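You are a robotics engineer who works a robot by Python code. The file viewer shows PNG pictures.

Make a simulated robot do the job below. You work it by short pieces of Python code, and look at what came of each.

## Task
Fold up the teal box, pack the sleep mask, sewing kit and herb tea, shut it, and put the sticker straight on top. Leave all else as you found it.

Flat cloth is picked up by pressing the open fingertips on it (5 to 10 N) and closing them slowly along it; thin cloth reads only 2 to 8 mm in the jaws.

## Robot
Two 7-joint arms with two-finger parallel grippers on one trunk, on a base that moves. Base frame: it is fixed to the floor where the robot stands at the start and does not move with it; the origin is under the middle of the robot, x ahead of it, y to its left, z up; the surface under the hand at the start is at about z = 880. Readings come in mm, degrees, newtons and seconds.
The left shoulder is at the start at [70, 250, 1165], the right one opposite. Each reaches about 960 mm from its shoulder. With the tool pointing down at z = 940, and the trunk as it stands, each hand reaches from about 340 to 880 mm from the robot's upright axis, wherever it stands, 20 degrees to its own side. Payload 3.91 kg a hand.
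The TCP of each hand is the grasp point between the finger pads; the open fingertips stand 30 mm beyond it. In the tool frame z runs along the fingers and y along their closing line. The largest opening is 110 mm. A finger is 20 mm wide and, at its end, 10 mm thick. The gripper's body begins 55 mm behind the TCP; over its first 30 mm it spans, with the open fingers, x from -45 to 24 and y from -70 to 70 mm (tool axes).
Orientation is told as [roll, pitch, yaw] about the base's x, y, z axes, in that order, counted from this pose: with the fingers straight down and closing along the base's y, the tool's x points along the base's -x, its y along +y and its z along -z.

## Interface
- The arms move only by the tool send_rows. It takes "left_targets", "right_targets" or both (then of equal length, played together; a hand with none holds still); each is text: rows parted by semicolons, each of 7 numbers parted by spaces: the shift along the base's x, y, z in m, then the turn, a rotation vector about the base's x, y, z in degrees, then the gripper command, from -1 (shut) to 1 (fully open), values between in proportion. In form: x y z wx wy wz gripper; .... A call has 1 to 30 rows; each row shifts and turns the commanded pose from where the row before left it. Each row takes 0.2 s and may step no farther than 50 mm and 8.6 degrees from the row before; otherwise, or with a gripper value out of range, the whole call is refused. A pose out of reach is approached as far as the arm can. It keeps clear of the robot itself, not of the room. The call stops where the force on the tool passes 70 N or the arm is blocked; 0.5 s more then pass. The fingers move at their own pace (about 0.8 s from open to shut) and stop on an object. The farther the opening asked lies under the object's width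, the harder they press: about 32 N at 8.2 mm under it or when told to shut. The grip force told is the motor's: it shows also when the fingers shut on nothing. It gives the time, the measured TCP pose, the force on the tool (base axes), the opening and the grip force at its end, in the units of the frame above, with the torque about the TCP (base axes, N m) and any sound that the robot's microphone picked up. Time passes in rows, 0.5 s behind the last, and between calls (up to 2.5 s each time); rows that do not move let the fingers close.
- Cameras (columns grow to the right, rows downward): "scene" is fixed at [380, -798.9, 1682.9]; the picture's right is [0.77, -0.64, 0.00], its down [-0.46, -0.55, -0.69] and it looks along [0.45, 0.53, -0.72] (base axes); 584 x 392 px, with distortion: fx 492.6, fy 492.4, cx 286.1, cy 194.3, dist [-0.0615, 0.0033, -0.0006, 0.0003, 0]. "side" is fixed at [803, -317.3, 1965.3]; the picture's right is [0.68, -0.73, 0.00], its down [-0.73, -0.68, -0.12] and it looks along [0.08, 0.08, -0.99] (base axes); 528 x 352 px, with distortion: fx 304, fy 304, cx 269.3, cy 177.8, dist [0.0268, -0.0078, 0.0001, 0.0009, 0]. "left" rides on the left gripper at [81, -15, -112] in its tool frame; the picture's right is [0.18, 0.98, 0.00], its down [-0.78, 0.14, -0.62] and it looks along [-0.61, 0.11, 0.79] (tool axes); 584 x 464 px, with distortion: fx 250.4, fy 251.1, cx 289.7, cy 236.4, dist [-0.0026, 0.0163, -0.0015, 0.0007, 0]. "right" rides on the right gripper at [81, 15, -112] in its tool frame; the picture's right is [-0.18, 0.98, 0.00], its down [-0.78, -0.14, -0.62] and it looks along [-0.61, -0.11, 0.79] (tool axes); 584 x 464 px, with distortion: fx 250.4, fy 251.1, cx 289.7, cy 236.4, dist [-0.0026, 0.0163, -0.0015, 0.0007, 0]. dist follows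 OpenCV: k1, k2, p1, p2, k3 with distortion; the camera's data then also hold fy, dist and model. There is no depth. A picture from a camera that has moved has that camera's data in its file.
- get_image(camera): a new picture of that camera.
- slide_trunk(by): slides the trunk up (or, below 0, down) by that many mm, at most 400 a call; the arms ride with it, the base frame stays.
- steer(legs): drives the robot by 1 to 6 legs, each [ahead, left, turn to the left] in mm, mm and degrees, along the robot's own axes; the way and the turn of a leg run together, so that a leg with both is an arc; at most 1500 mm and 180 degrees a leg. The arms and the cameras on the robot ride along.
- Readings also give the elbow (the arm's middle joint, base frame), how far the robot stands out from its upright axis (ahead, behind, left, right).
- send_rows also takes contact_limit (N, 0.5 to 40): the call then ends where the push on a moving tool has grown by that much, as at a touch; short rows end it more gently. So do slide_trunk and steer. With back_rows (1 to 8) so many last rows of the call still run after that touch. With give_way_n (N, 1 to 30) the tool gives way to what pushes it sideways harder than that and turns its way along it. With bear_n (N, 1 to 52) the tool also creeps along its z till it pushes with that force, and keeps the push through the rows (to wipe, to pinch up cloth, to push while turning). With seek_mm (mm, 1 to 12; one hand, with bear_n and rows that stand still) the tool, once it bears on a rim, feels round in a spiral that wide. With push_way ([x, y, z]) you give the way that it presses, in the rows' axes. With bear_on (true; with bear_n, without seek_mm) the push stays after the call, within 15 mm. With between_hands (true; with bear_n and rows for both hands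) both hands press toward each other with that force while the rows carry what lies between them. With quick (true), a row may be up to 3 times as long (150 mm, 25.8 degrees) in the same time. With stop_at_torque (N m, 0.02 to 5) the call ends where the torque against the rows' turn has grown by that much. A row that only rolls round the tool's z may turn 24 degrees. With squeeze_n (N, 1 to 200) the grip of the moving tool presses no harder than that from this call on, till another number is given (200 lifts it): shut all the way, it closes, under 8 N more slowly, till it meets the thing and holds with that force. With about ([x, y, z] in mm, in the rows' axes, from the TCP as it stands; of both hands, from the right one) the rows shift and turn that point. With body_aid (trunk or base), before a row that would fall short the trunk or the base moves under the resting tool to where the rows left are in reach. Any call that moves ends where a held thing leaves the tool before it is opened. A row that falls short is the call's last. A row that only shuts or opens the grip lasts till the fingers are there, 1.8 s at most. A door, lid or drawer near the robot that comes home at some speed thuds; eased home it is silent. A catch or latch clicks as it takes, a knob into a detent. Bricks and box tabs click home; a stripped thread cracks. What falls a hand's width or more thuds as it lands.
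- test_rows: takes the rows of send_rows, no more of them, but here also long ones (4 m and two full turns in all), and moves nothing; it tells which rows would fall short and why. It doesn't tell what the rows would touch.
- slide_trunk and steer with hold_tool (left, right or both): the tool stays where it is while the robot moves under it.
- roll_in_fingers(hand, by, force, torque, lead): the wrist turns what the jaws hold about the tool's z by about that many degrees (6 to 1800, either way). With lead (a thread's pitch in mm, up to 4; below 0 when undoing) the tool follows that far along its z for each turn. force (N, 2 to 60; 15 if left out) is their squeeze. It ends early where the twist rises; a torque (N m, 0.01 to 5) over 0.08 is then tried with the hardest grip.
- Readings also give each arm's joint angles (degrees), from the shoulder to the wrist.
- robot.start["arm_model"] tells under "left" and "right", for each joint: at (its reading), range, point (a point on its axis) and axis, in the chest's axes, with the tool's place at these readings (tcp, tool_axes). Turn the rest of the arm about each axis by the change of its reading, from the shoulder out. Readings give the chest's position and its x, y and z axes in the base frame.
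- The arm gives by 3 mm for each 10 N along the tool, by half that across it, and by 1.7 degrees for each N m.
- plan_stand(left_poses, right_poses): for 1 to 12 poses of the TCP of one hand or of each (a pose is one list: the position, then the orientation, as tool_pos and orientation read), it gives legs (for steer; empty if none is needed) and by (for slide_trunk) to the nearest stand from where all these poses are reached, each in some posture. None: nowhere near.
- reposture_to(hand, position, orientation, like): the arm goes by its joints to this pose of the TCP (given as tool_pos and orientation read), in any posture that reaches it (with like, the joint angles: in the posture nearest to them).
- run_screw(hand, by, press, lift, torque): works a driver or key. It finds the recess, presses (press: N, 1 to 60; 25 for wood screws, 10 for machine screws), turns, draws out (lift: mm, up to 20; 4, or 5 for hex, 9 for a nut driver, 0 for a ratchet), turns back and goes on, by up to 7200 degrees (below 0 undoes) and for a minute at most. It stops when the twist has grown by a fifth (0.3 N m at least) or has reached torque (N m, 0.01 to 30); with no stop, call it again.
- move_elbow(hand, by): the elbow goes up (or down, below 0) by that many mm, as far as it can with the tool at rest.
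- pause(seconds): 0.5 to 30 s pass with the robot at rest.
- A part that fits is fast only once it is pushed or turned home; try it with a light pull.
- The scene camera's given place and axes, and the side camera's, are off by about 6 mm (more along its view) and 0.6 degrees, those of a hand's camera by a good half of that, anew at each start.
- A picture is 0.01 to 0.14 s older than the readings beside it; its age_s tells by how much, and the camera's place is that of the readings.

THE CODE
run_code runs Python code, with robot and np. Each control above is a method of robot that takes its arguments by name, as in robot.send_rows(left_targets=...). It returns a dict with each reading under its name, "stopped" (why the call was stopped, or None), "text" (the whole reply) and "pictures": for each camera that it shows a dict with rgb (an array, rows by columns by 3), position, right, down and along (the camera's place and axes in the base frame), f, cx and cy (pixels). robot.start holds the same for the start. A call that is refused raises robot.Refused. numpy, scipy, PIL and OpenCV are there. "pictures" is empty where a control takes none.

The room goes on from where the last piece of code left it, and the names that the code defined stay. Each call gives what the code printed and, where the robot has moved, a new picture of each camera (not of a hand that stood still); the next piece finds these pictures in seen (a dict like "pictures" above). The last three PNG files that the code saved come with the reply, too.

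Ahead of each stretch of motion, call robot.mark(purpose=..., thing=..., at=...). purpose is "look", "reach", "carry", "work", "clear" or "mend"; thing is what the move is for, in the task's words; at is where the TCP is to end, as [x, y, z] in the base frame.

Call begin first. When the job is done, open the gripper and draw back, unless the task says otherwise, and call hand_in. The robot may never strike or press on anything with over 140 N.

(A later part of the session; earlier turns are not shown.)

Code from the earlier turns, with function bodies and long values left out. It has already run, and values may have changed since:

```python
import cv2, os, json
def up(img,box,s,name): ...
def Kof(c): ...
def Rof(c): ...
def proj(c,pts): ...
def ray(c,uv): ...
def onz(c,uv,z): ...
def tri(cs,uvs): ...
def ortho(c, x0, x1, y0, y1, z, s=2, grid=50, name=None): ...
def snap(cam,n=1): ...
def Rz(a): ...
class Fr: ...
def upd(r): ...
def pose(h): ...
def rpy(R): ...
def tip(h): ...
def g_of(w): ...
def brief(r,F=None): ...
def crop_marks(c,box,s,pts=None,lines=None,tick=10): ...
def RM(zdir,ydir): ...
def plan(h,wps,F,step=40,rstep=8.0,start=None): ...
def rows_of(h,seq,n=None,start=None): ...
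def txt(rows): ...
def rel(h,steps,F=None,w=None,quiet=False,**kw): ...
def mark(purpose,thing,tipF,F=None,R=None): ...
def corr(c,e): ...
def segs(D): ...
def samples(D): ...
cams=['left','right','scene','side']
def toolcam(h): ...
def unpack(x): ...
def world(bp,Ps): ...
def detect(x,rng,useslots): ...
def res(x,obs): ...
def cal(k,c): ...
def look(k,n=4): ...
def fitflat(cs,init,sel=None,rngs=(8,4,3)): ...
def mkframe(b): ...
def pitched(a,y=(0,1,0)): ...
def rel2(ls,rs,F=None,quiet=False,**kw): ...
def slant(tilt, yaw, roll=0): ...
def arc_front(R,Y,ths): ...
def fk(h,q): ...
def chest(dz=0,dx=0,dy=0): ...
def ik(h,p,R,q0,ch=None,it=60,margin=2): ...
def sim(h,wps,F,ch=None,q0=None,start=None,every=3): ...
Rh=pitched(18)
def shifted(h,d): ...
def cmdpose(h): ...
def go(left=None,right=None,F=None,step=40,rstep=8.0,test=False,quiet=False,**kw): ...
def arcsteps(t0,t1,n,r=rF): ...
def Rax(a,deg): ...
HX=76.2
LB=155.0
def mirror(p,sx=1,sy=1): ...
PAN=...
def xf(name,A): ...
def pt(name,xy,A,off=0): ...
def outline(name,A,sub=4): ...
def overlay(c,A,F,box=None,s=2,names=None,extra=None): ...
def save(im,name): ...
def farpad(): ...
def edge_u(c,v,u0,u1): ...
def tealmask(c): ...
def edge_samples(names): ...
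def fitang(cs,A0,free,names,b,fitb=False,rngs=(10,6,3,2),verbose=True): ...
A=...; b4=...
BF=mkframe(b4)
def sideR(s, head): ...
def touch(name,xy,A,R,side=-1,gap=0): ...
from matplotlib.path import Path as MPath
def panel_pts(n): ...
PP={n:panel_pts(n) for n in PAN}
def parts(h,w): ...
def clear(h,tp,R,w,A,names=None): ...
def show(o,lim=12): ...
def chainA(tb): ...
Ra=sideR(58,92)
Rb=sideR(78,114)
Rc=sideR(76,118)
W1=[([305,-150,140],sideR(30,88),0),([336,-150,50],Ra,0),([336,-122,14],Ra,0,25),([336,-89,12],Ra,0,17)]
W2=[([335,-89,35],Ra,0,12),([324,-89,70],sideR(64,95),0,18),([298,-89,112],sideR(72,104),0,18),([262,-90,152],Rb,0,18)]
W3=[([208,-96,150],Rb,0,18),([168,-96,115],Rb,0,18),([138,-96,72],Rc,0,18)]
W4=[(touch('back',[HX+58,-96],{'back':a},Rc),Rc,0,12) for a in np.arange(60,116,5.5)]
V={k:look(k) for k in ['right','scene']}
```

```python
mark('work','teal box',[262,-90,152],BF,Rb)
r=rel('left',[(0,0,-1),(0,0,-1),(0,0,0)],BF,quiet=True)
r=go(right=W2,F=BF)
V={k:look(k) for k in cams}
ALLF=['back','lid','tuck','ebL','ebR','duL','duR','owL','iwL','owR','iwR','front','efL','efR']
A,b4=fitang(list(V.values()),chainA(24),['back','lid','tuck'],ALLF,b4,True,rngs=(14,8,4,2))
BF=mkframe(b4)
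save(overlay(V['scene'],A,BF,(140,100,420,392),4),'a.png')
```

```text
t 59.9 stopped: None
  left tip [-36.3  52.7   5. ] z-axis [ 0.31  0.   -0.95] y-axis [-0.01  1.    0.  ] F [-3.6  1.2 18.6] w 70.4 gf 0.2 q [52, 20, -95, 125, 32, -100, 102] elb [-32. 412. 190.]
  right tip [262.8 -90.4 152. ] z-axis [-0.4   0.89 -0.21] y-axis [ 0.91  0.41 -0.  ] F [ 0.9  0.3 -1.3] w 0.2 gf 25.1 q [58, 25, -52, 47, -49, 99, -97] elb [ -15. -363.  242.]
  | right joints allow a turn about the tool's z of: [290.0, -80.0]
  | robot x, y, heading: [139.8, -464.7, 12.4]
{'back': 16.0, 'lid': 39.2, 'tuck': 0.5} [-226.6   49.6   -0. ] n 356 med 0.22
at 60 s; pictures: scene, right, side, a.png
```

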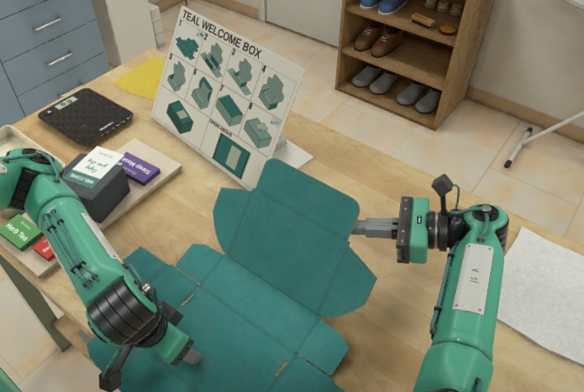

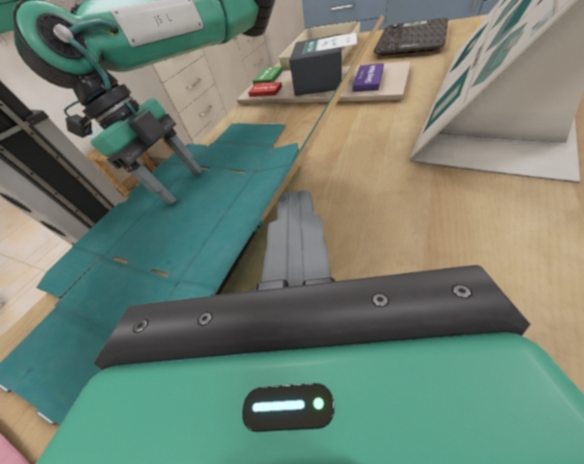

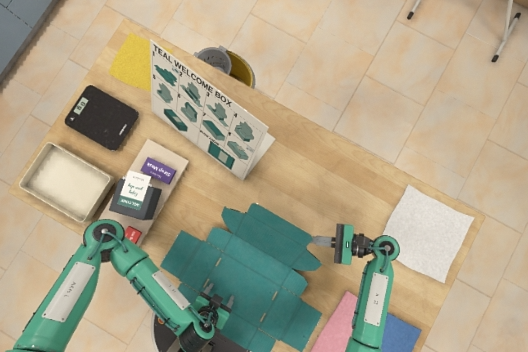

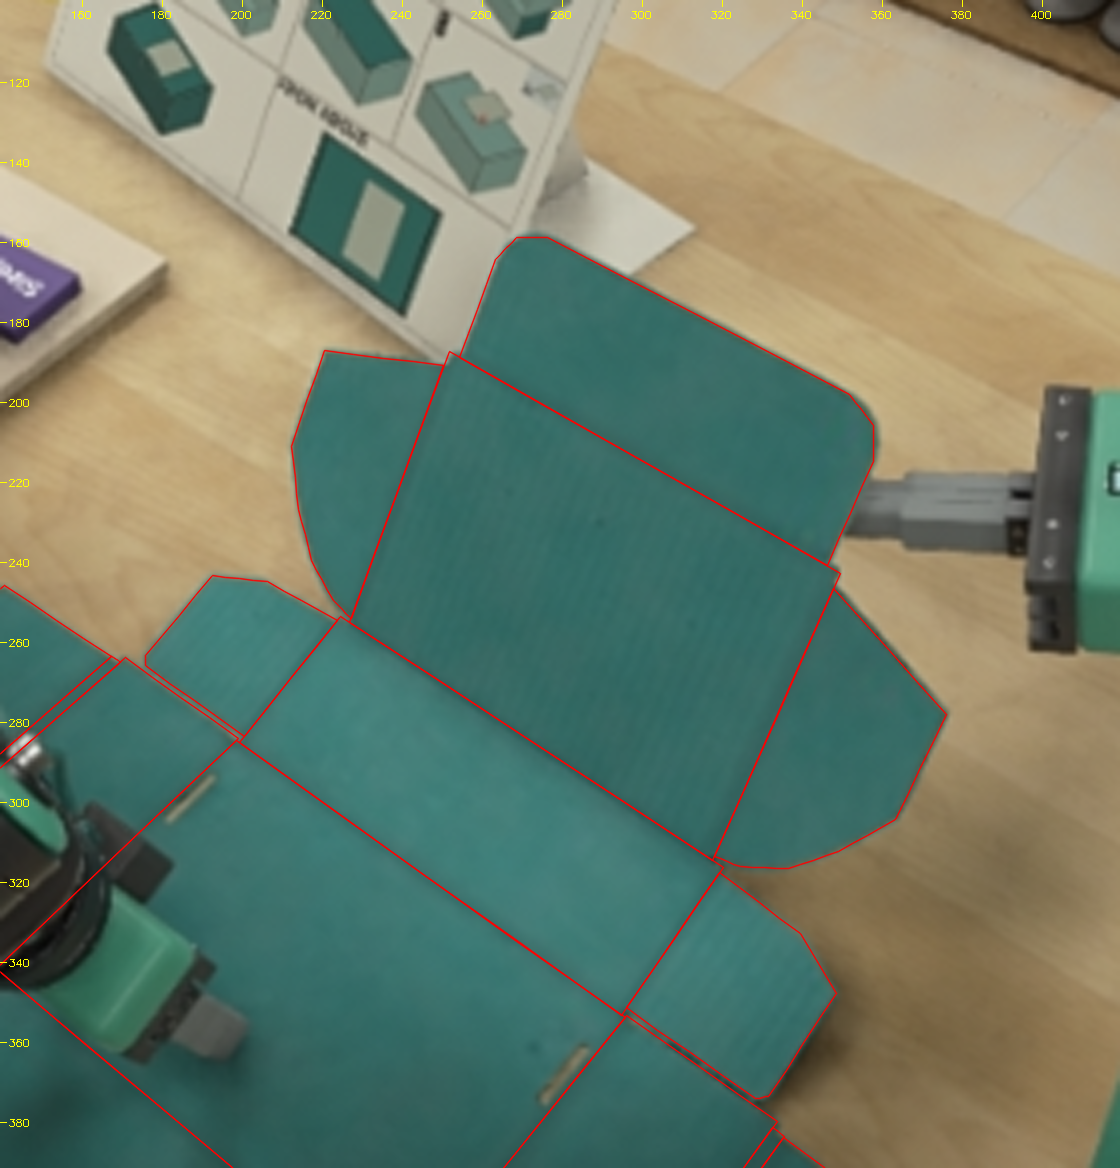

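```python
W3=[(touch('lid',[LB+rr_,-95],{'back':a,'lid':l},R_),R_,0,16) for rr_,a,l,R_ in[(125,22,35,Rb),(75,32,28,Rb),(25,46,20,Rc)]]
W4=[(touch('back',[HX+61,-96],{'back':a},Rc),Rc,0,10) for a in np.arange(58,96,6)]
print(np.array([w[0] for w in W3+W4]).round())
mark('work','teal box',W4[-1][0],BF,Rc)
r=rel('left',[(0,0,-1),(0,0,-1)],BF,quiet=True)
r=go(right=W3+W4,F=BF)
V={k:look(k) for k in cams}
A,b4=fitang(list(V.values()),{'back':93,'lid':14,'tuck':-2},['back','lid','tuck'],ALLF,b4,True,rngs=(14,8,4,2))
BF=mkframe(b4)
save(overlay(V['scene'],A,BF,(60,100,420,392),3.5),'a.png')
```

```text
[[230. -95. 128.]
 [193. -95. 101.]
 [154. -95.  75.]
 [121. -96.  45.]
 [116. -96.  50.]
 [110. -96.  54.]
 [104. -96.  57.]
 [ 97. -96.  60.]
 [ 90. -96.  62.]
 [ 82. -96.  63.]]
t 65.1 stopped: None
  left tip [-39.7  49.6   4.7] z-axis [ 0.31 -0.   -0.95] y-axis [ 0.  1. -0.] F [-9.1  0.4 24. ] w 70.3 gf 0.1 q [52, 20, -95, 125, 33, -100, 102] elb [-32. 412. 194.]
  right tip [ 83.9 -97.2  65.4] z-axis [-0.45  0.86 -0.24] y-axis [0.89 0.46 0.01] F [8.  0.8 3. ] w 0.2 gf 25.0 q [37, 42, -53, 82, -50, 85, -98] elb [-144. -461.  187.]
  | right joints allow a turn about the tool's z of: [310.0, -80.0]
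  | robot x, y, heading: [139.8, -464.8, 12.4]
{'back': 88.7, 'lid': 10.0, 'tuck': 16.0} [-234.9   44.6   -4.5] n 138 med 0.19
at 65 s; pictures: scene, right, side, a.png
```

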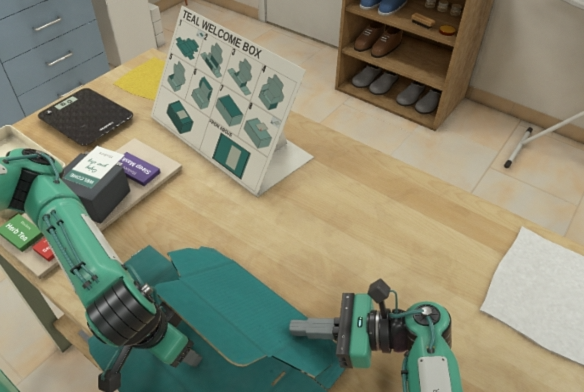

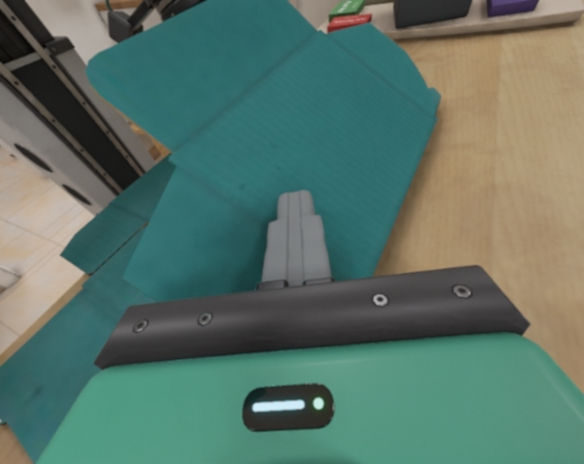

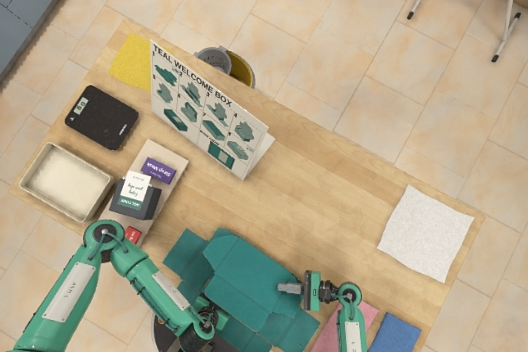

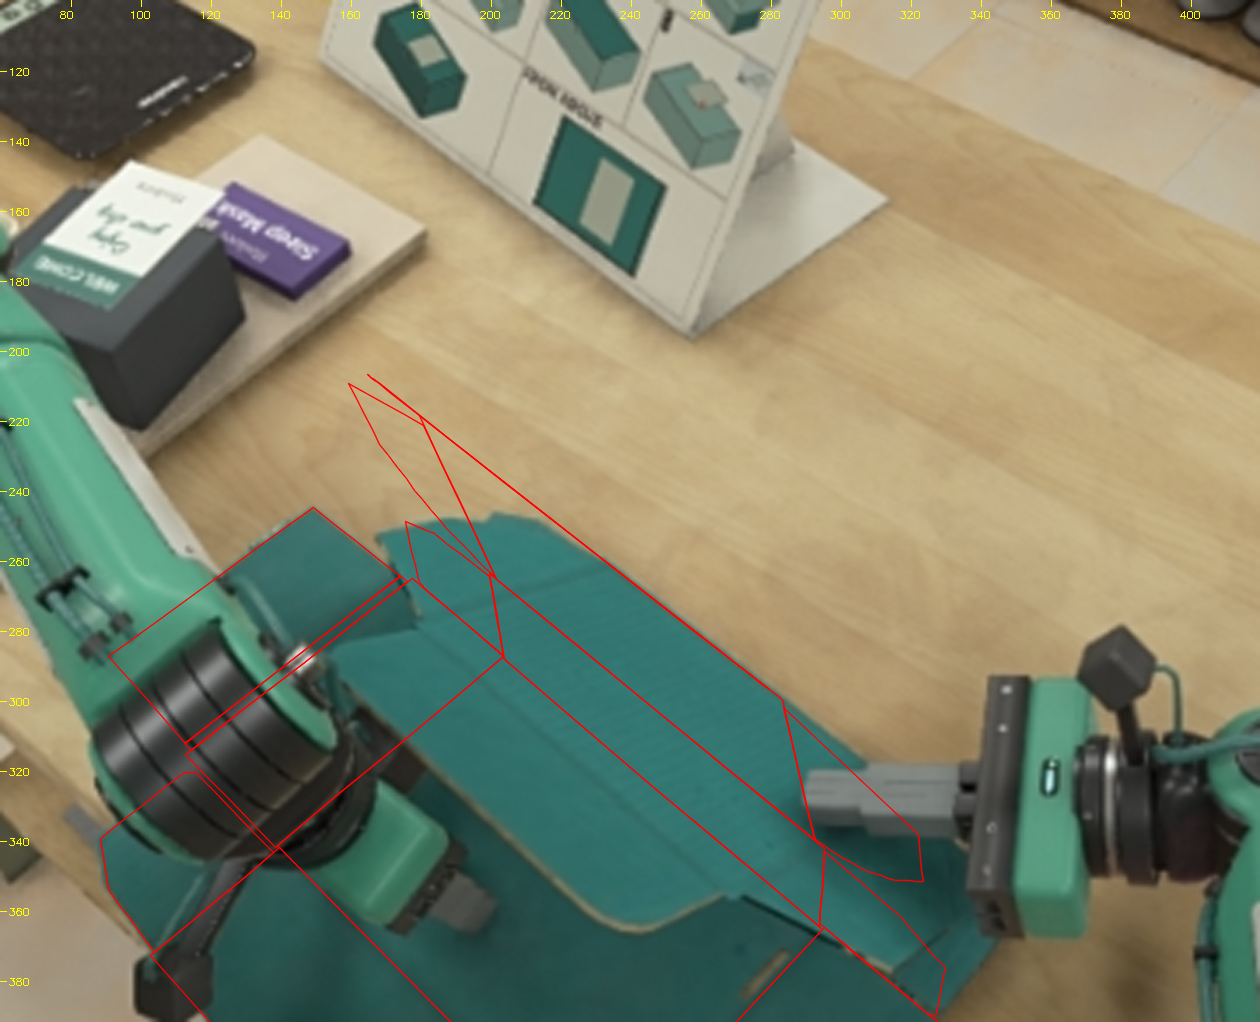

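```python
best=[]
for l0 in(115,125,135):
    Ai,bi=fitang(list(V.values()),{'back':5,'lid':l0,'tuck':0},['back','lid','tuck'],ALLF,b4,True,rngs=(20,12,6,3,2))
    best.append((Ai,bi))
A,b5=best[1];BF=mkframe(b5)
save(overlay(V['scene'],A,BF,(60,200,400,392),4),'a.png')
save(overlay(V['right'],A,BF,(0,0,584,464),2),'b.png')
save(overlay(V['side'],A,BF,(140,200,380,352),5),'c.png')
print(BF.l(tip('right')),BF.l(tip('left')))
```

```text
{'back': 12.4, 'lid': 102.4, 'tuck': 52.6} [-236.    44.9   -4.4] n 300 med 0.08
{'back': 12.5, 'lid': 108.5, 'tuck': 28.7} [-235.9   45.7   -4.4] n 292 med 0.09
{'back': 12.4, 'lid': 135.1, 'tuck': -5.1} [-235.9   45.8   -4.4] n 301 med 0.09
[ 99.97852303 -85.92781904  65.39743737] [-34.45808873  51.04112034   4.65221136]
at 65 s; pictures: a.png, b.png, c.png
```

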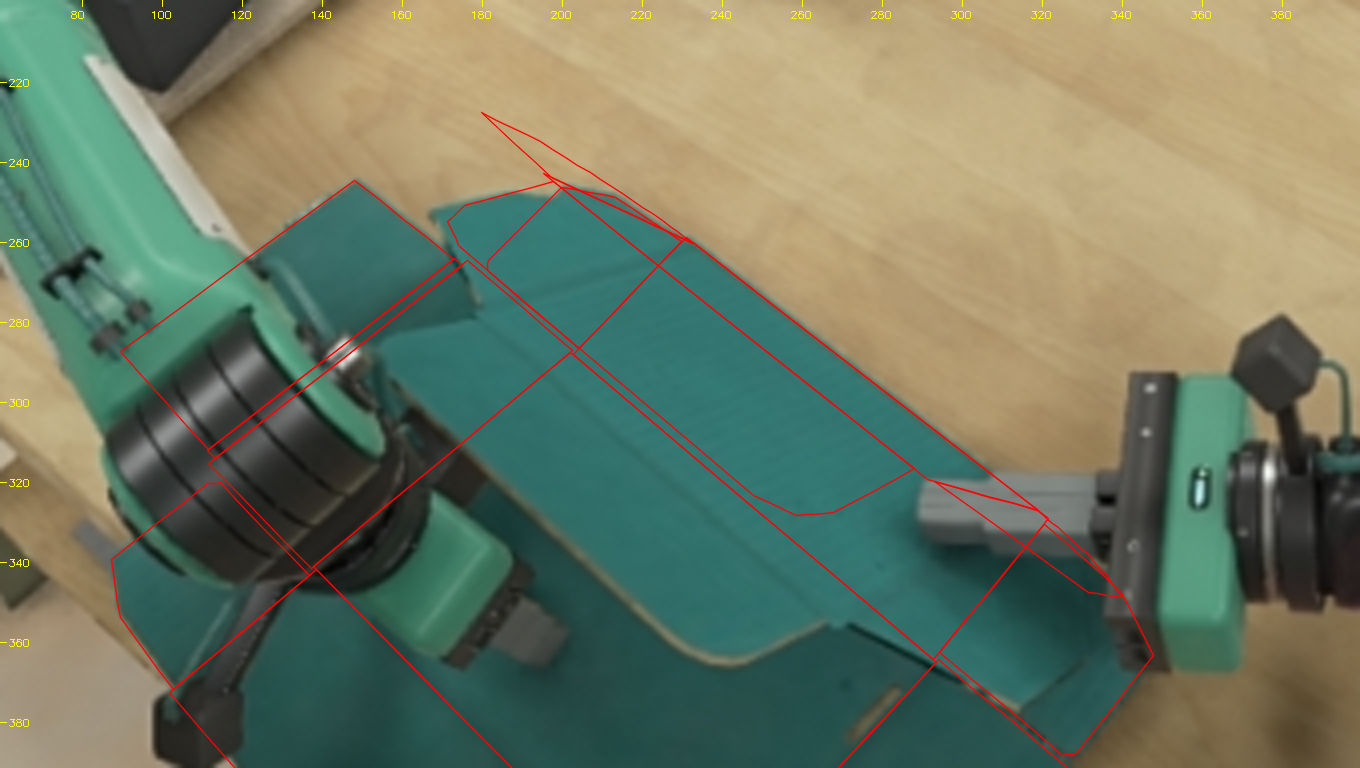

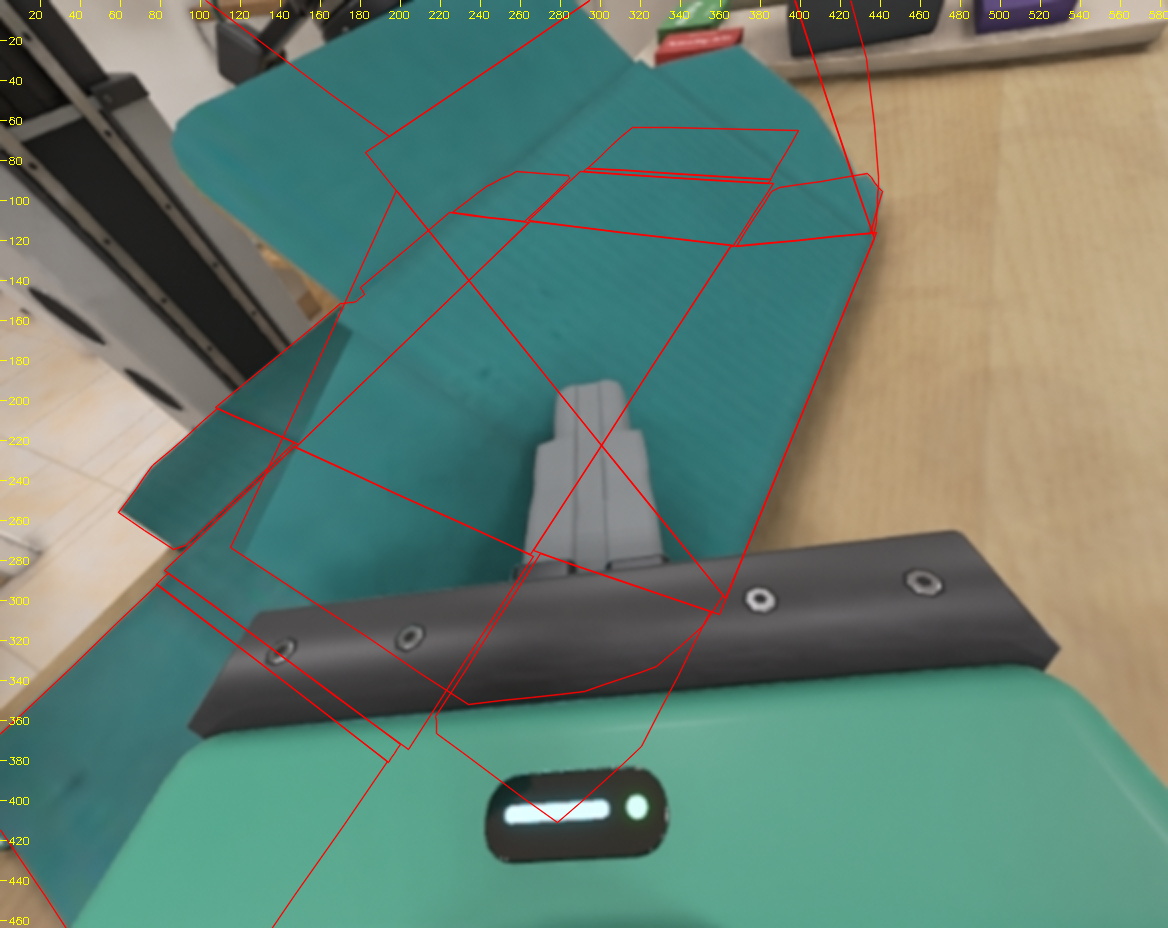

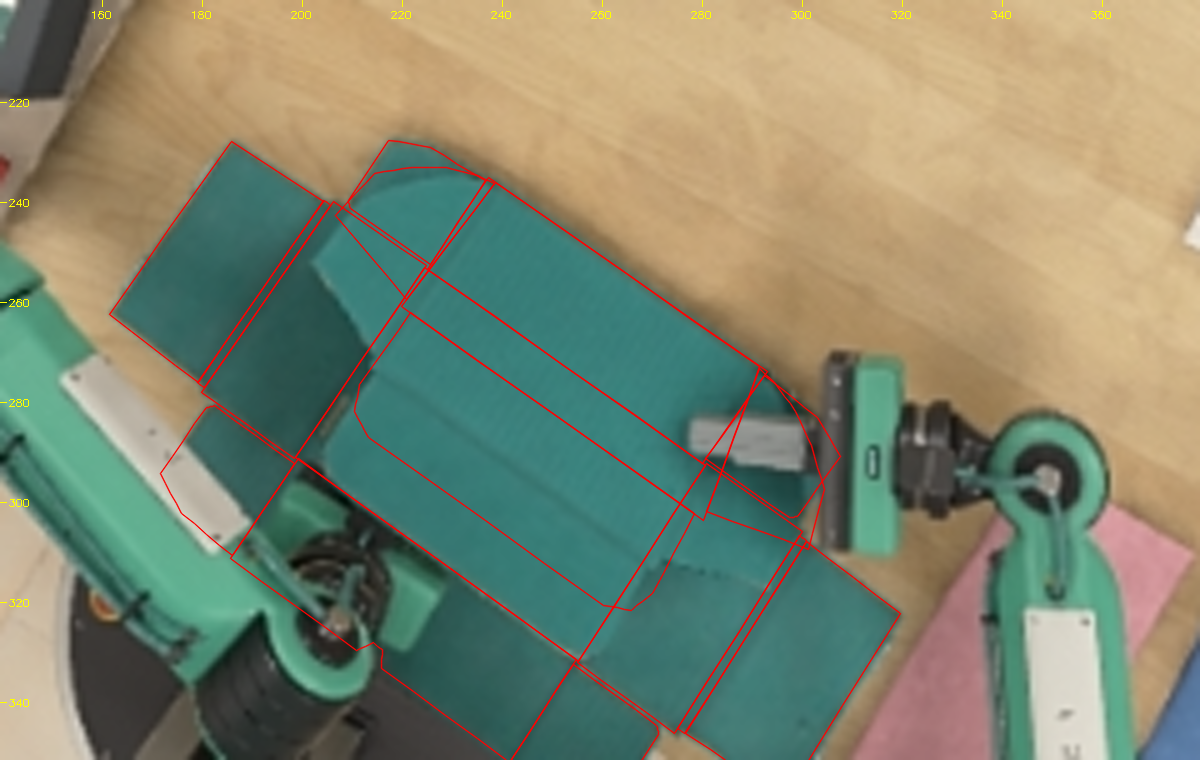

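```python
A,b5=best[2];BF=mkframe(b5)
print(BF.l(tip('right')).round())
Rs=sideR(80,90)
mark('mend','teal box',[140,-205,70],BF,Rs)
Wq=[([122,-88,78],None,0,10),([150,-92,82],sideR(78,112),0,12),([165,-130,80],sideR(79,104),0,20),([158,-203,72],sideR(80,95),0,25),([142,-207,70],Rs,50,10)]
if go(right=Wq,F=BF,test=True): r=go(right=Wq,F=BF)
V={k:look(k) for k in cams}
res_=[]
for l0 in(95,110,125):
    res_.append(fitang(list(V.values()),{'back':1,'lid':l0,'tuck':-2},['back','lid','tuck'],ALLF,b5,True,rngs=(20,12,6,3,2)))
A,b6=res_[1];BF=mkframe(b6)
save(overlay(V['scene'],A,BF,(60,160,400,392),4),'a.png')
save(overlay(V['right'],A,BF,(0,0,584,464),2),'b.png')
```

```text
[100. -86.  65.]
14 rows: every row is in reach
t 68.3 stopped: None
  left tip [-34.1  51.    4.5] z-axis [ 0.3   0.02 -0.95] y-axis [-0.08  1.    0.  ] F [-7.4 -0.  25.9] w 70.3 gf 0.1 q [52, 20, -95, 125, 33, -100, 102] elb [-54. 416. 192.]
  right tip [ 141.  -205.3   70.3] z-axis [-0.01  0.98 -0.17] y-axis [ 1.    0.01 -0.01] F [-0.3 -0.5  0.7] w 50.1 gf 0.1 q [20, 56, -40, 87, -36, 66, -102] elb [-192. -544.  215.]
  | right joints allow a turn about the tool's z of: [300.0, -80.0]
  | robot x, y, heading: [139.8, -464.7, 12.4]
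{'back': 2.7, 'lid': 99.6, 'tuck': -26.1} [-236.4   44.9   -5. ] n 211 med 0.22
{'back': 2.7, 'lid': 100.6, 'tuck': -389.9} [-236.4   44.9   -5. ] n 214 med 0.22
{'back': 2.6, 'lid': 116.4, 'tuck': 71.8} [-236.4   44.8   -5. ] n 215 med 0.2
at 68 s; pictures: scene, right, side, a.png, b.png
```

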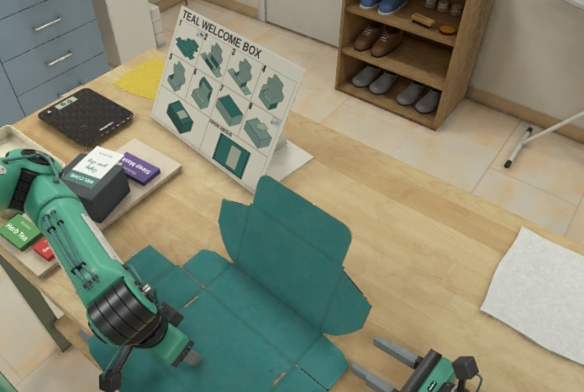

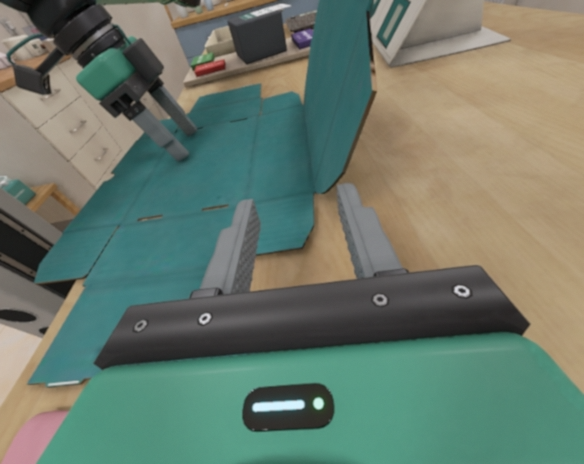

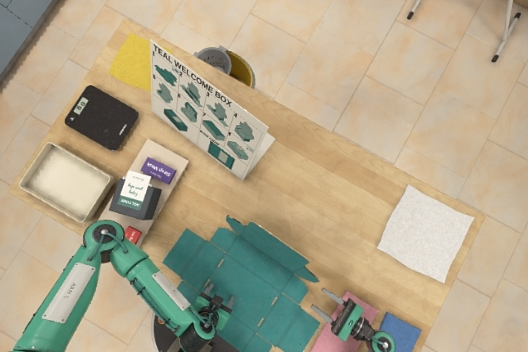

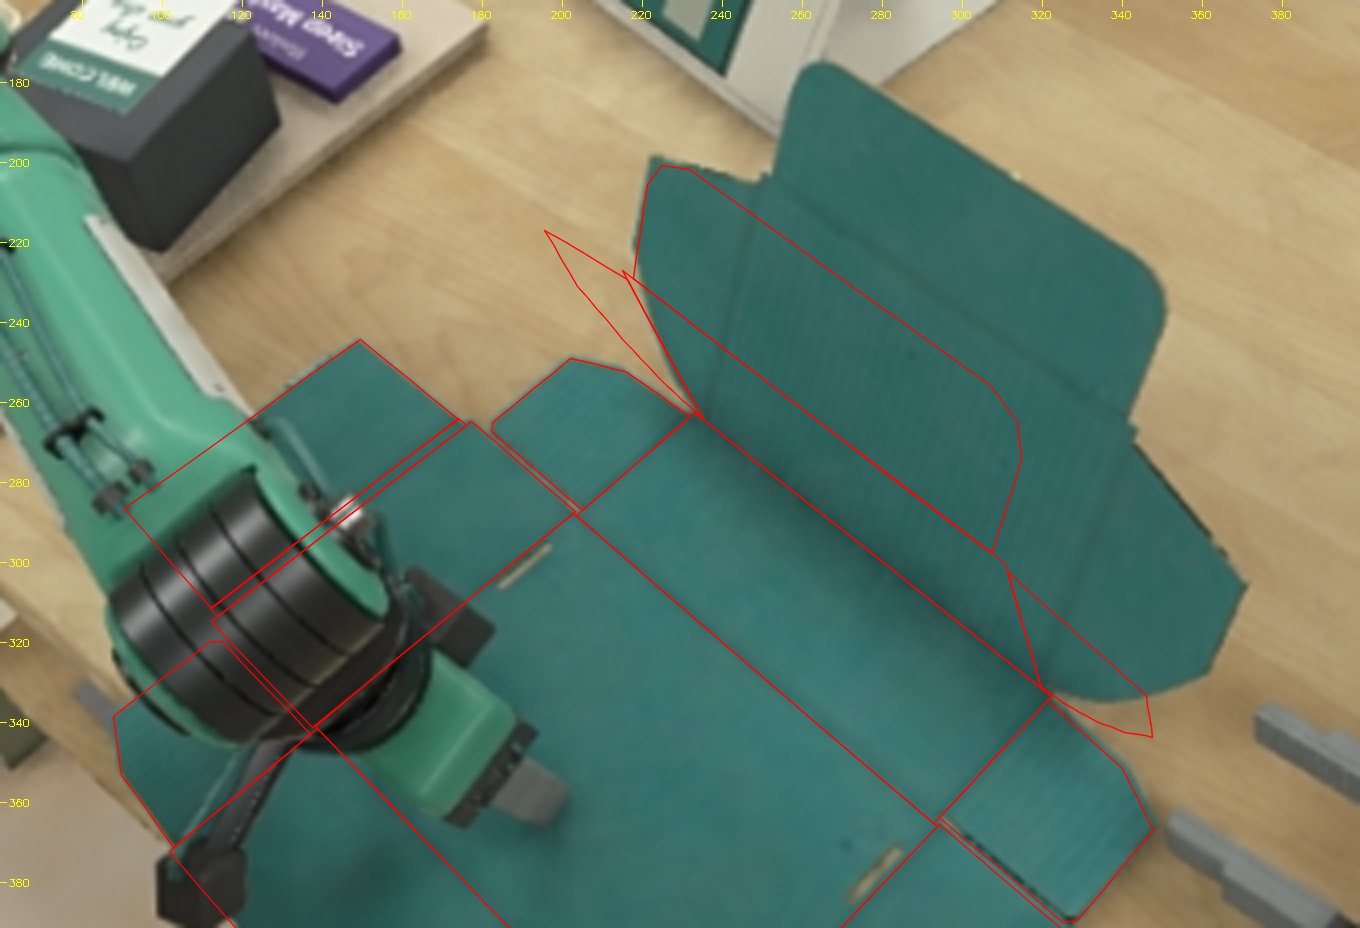

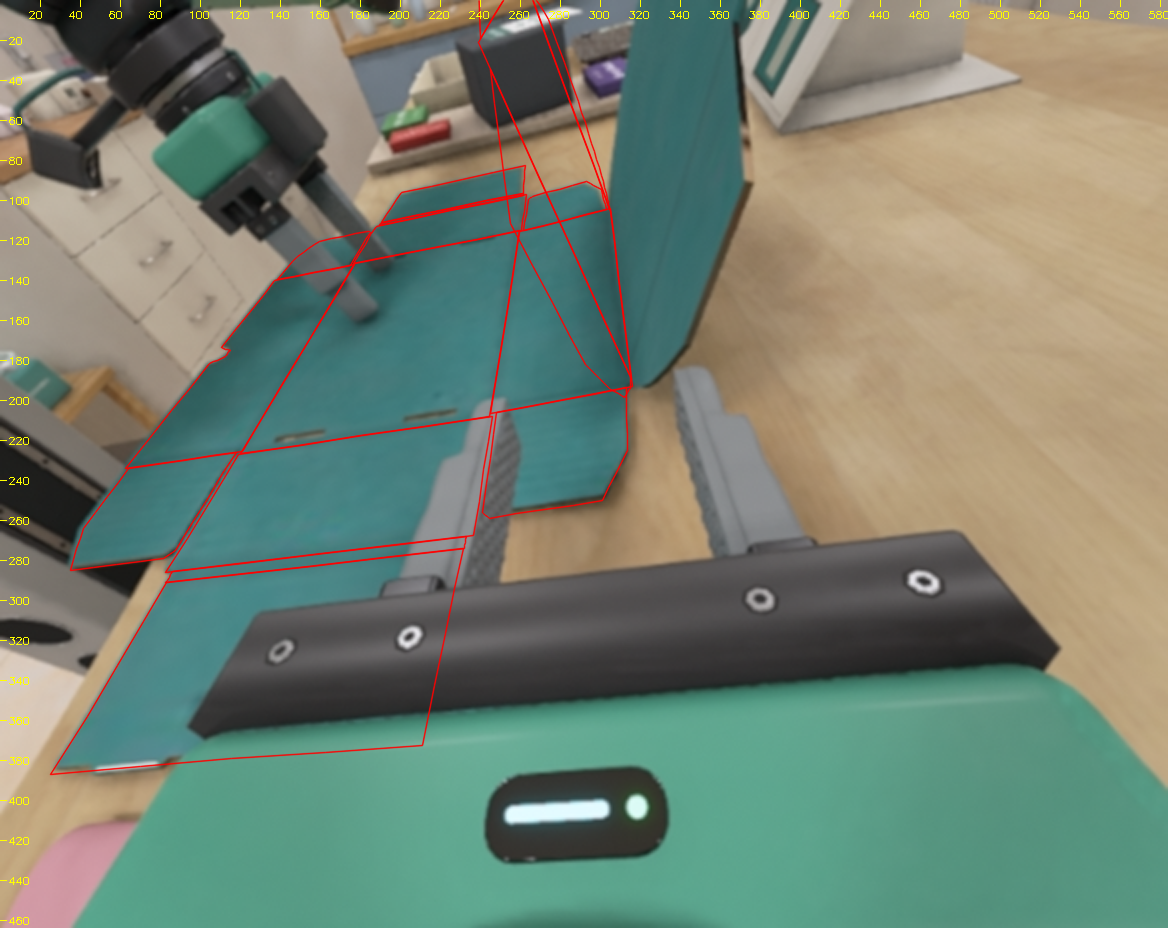

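```python
A,b6=fitang(list(V.values()),{'back':2.7,'lid':72,'tuck':-2},['back','lid','tuck','duR','duL'],ALLF,b6,True,rngs=(14,8,4,2))
BF=mkframe(b6)
save(overlay(V['scene'],A,BF,(60,160,400,392),4),'a.png')
save(overlay(V['right'],A,BF,(0,0,584,464),2),'b.png')
print(BF.l(tip('right')).round(),BF.l(tip('left')).round())
```

```text
{'back': 3.0, 'lid': 66.4, 'tuck': 1.8, 'duR': 3.4, 'duL': 0.9} [-236.3   45.    -4.9] n 314 med 0.22
[ 143. -203.   70.] [-34.  51.   5.]
at 68 s; pictures: a.png, b.png
```

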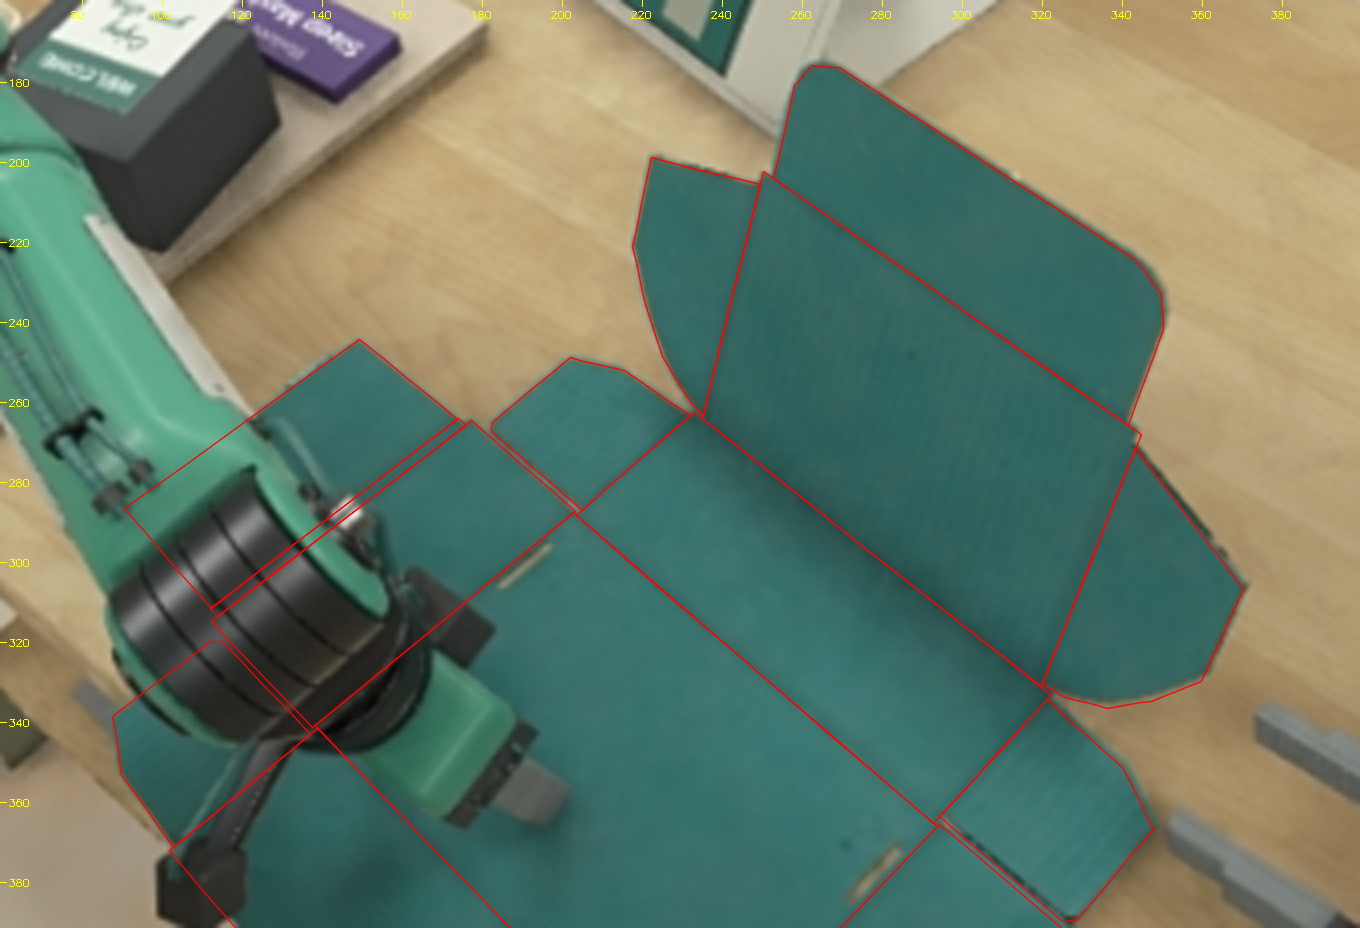

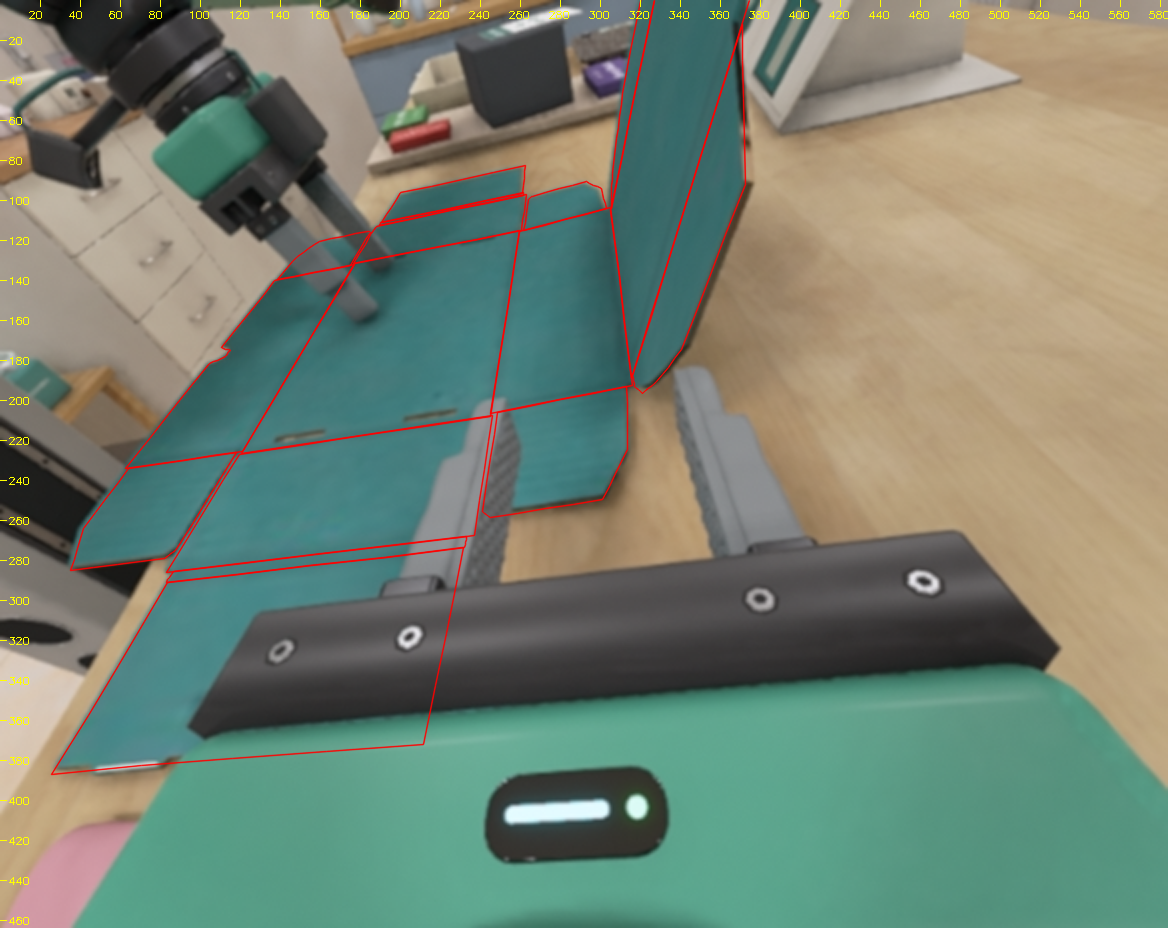

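```python
def pinchpose(Ai,r_=65,Y=-103,tilt=18):
    Q,t=xf('lid',Ai);d=Q[:,0];n=Q[:,2]
    z=np.array([0,1.,0])*np.cos(np.radians(tilt))-d*np.sin(np.radians(tilt))
    return pt('lid',[LB+r_,Y],Ai)[0],RM(z,-n)
A1={'back':3,'lid':66.4}
tp,Rq=pinchpose(A1);print(tp.round(),show(clear('right',tp,Rq,40,A1)))
path=[{'back':bk,'lid':ab-bk} for bk,ab in zip(np.linspace(3,84,15),np.interp(np.linspace(3,84,15),[3,40,84],[69.4,98,108]))]
Lp=np.array([-38,-20,5.]);
for Ai in path[::2]:
    t_,R_=pinchpose(Ai);print({k:round(v) for k,v in Ai.items()},t_.round(),show(clear('right',t_,R_,2,Ai),8),'| L',show(clear('left',Lp,Rh,110,Ai,['lid','tuck','duL','duR','back']),30))
tl=BF.l(tip('left'))
Lw=[(tl+[0,0,9],None,None,10),([-38,-20,14],Rh,110,20),([-38,-20,7],Rh,110,7)]
Rw=[(tp-Rq[:,2]*92,Rq,44,15),(tp,Rq,44,20)]
WP=[(pinchpose(Ai)[0],pinchpose(Ai)[1],0,10) for Ai in path[1:]]
go(left=Lw,right=Rw+WP,F=BF,test=True)
```

```text
[ 178. -103.   66.] body:1(duR) zmin body 27
{'back': 3, 'lid': 66} [ 178. -103.   66.] body:1(duR) f+:1(duR) f+up:1(duR) f-:1(lid) f-up:1(duR) zmin body 27 | L  zmin body 78
{'back': 15, 'lid': 64} [ 166. -103.   85.] body:1(duR) f+:1(lid) f+up:1(duR) f-:1(duR) f-up:1(duR) zmin body 52 | L  zmin body 78
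{'back': 26, 'lid': 61} [ 150. -103.  101.] body:1(duR) f+:1(lid) f+up:1(duR) f-:1(lid) f-up:1(duR) zmin body 77 | L  zmin body 78
{'back': 38, 'lid': 59} [ 131. -103.  114.] body:1(duR) f+:1(lid) f+up:1(duR) f-:1(duR) f-up:1(duR) zmin body 87 | L  zmin body 78
{'back': 49, 'lid': 51} [ 116. -103.  125.] body:1(duR) f+:1(lid) f+up:1(duR) f-:1(lid) f-up:1(duR) zmin body 94 | L  zmin body 78
{'back': 61, 'lid': 42} [ 100. -103.  133.] body:1(duR) f+:1(lid) f+up:1(duR) f-:1(lid) f-up:1(duR) zmin body 100 | L  zmin body 78
{'back': 72, 'lid': 33} [  83. -103.  139.] body:1(duR) f+:1(duR) f+up:1(duR) f-:1(lid) f-up:1(duR) zmin body 104 | L  zmin body 78
{'back': 84, 'lid': 24} [  64. -103.  141.] body:1(duR) f+:1(duR) f+up:1(duR) f-:1(lid) f-up:1(duR) zmin body 104 | L  zmin body 78
29 rows: every row is in reach
at 68 s; pictures: scene, side
```

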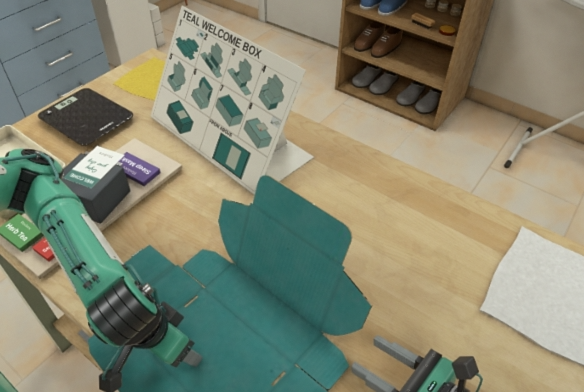

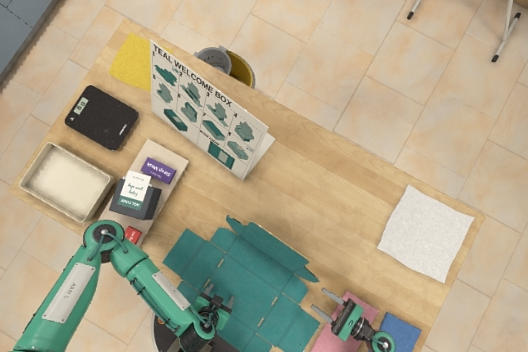

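```python
tp,Rq=pinchpose(A1,Y=-105.5)
Rw=[(tp-Rq[:,2]*92,Rq,44,15),(tp,Rq,44,20)]
mark('reach','teal box',tp,BF,Rq)
r=go(left=Lw,right=Rw,F=BF,quiet=True)
r=rel('left',[(0,0,-2),(0,0,-2),(0,0,-2),(0,0,0),(0,0,0),(0,0,0)],BF,bear_n=26,bear_on=True)
V={k:look(k) for k in cams}
A,b6=fitang(list(V.values()),A,['back','lid','tuck','duR','duL'],ALLF,b6,True,rngs=(6,3,2))
BF=mkframe(b6);print(BF.l(tip('right')),pinchpose(A,Y=-105.5)[0])
```

```text
t 72.6 stopped: None
  left tip [-34.9 -15.8   5.8] z-axis [ 0.32  0.   -0.95] y-axis [-0.01  1.    0.  ] F [-2.   4.1 24.5] w 109.7 gf 0.0 q [52, 10, -95, 118, 32, -101, 100] elb [-41. 347. 182.]
  right tip [ 177.2 -107.1   63.4] z-axis [-0.11  0.95 -0.29] y-axis [ 0.94  0.   -0.35] F [-0.7  0.2  0.1] w 44.4 gf 0.0 q [34, 47, -52, 85, -47, 62, -71] elb [-113. -497.  202.]
  | left joints allow a turn about the tool's z of: [250.0, -130.0]
  | robot x, y, heading: [139.9, -464.7, 12.4]
{'back': 2.5, 'lid': 66.6, 'tuck': 1.4, 'duR': 0.4, 'duL': -1.2} [-234.7   44.3   -4.5] n 320 med 0.16
[ 174.8500556  -107.67860977   63.41803881] [ 178.05801918 -105.5          65.41316016]
at 73 s; pictures: scene, right, left, side
```

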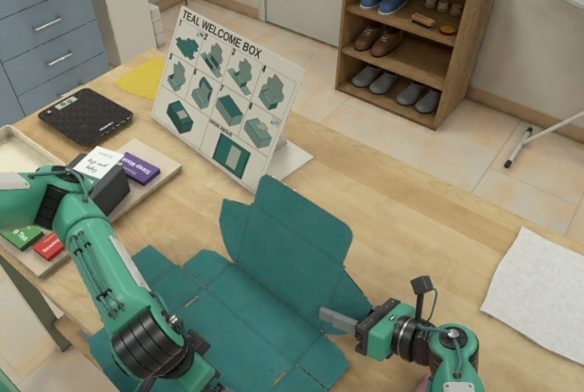

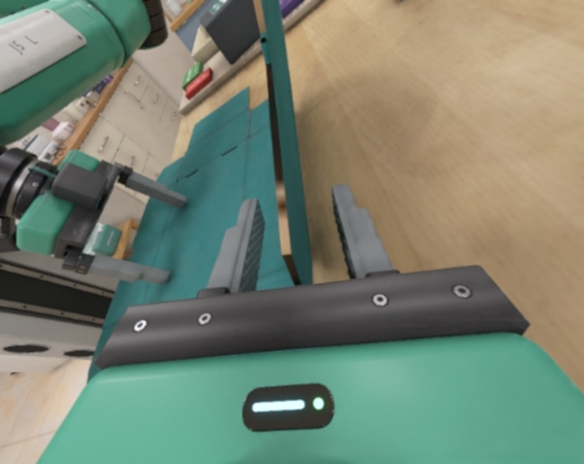

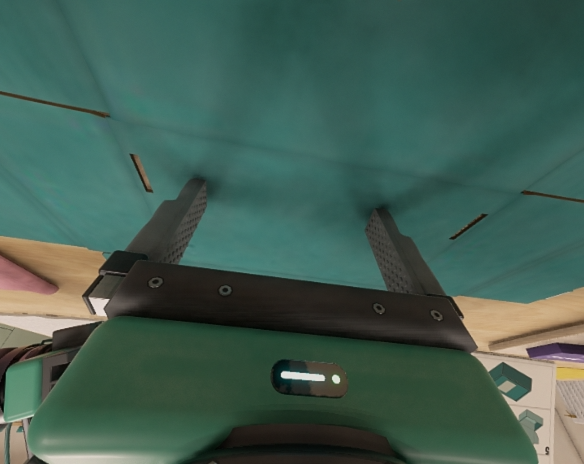

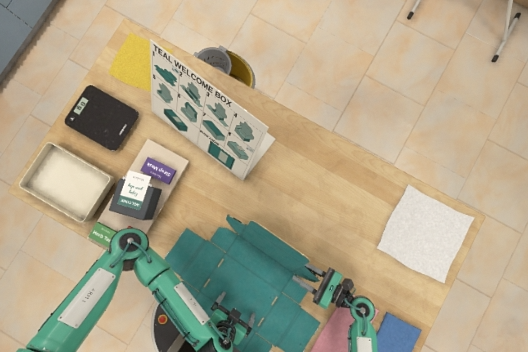

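```python
tp,Rq=pinchpose(A,Y=-106)
mark('work','teal box',pinchpose(path[-1])[0],BF,pinchpose(path[-1])[1])
r=go(right=[(tp,Rq,44),(tp,Rq,0),(tp,Rq,0),(tp,Rq,0),(tp,Rq,0)],F=BF)
def rigid(name,Afrom,Ato,tp,R):
    Q0,t0=xf(name,Afrom);Q1,t1=xf(name,Ato);M=Q1@Q0.T
    return M@(tp-t0)+t1,M@R
tp0=BF.l(tip('right'));Rq0=BF.R.T@pose('right')[1];Ag=dict(A)
WP=[rigid('lid',Ag,Ai,tp0,Rq0)+(0,10) for Ai in path[1:]]
r=go(right=WP[:7],F=BF)
V={k:look(k) for k in cams}
A,b7=fitang(list(V.values()),path[7],['back','lid','tuck','duR','duL'],ALLF,b6,True,rngs=(10,6,3,2));print(path[7])
```

```text
t 73.9 stopped: None
  left tip [-36.6 -15.1   5.8] z-axis [ 0.32  0.   -0.95] y-axis [-0.  1.  0.] F [-0.6  4.1 24.9] w 109.7 gf 0.0 q [52, 10, -95, 118, 32, -101, 100] elb [-40. 348. 182.]
  right tip [ 176.7 -106.6   65.8] z-axis [-0.11  0.95 -0.29] y-axis [ 0.93 -0.   -0.35] F [-1.7  1.3 -0.4] w 2.5 gf 32.4 q [35, 47, -52, 84, -48, 63, -71] elb [-114. -492.  203.]
  | right joints allow a turn about the tool's z of: [290.0, -110.0]
  | robot x, y, heading: [139.8, -464.7, 12.4]
t 77.0 stopped: None
  left tip [-36.7 -15.1   6.2] z-axis [ 0.32  0.   -0.95] y-axis [-0.  1.  0.] F [-4.2  1.6 27. ] w 109.7 gf 0.1 q [52, 10, -95, 118, 32, -101, 100] elb [-40. 348. 182.]
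  right tip [ 123.5 -105.9  121.8] z-axis [ 0.05  0.95 -0.31] y-axis [ 0.99 -0.    0.16] F [ 2.5  1.8 -3.3] w 2.5 gf 32.5 q [26, 58, -45, 107, -52, 46, -89] elb [-177. -545.  231.]
  | right joints allow a turn about the tool's z of: [330.0, -90.0]
  | robot x, y, heading: [139.9, -464.7, 12.4]
{'back': 43.0, 'lid': 56.4, 'tuck': 0.4, 'duR': 1.6, 'duL': -2.3} [-233.7   44.5   -4.5] n 259 med 0.11
{'back': np.float64(43.5), 'lid': np.float64(55.29545454545455)}
at 77 s; pictures: scene, right, side
```

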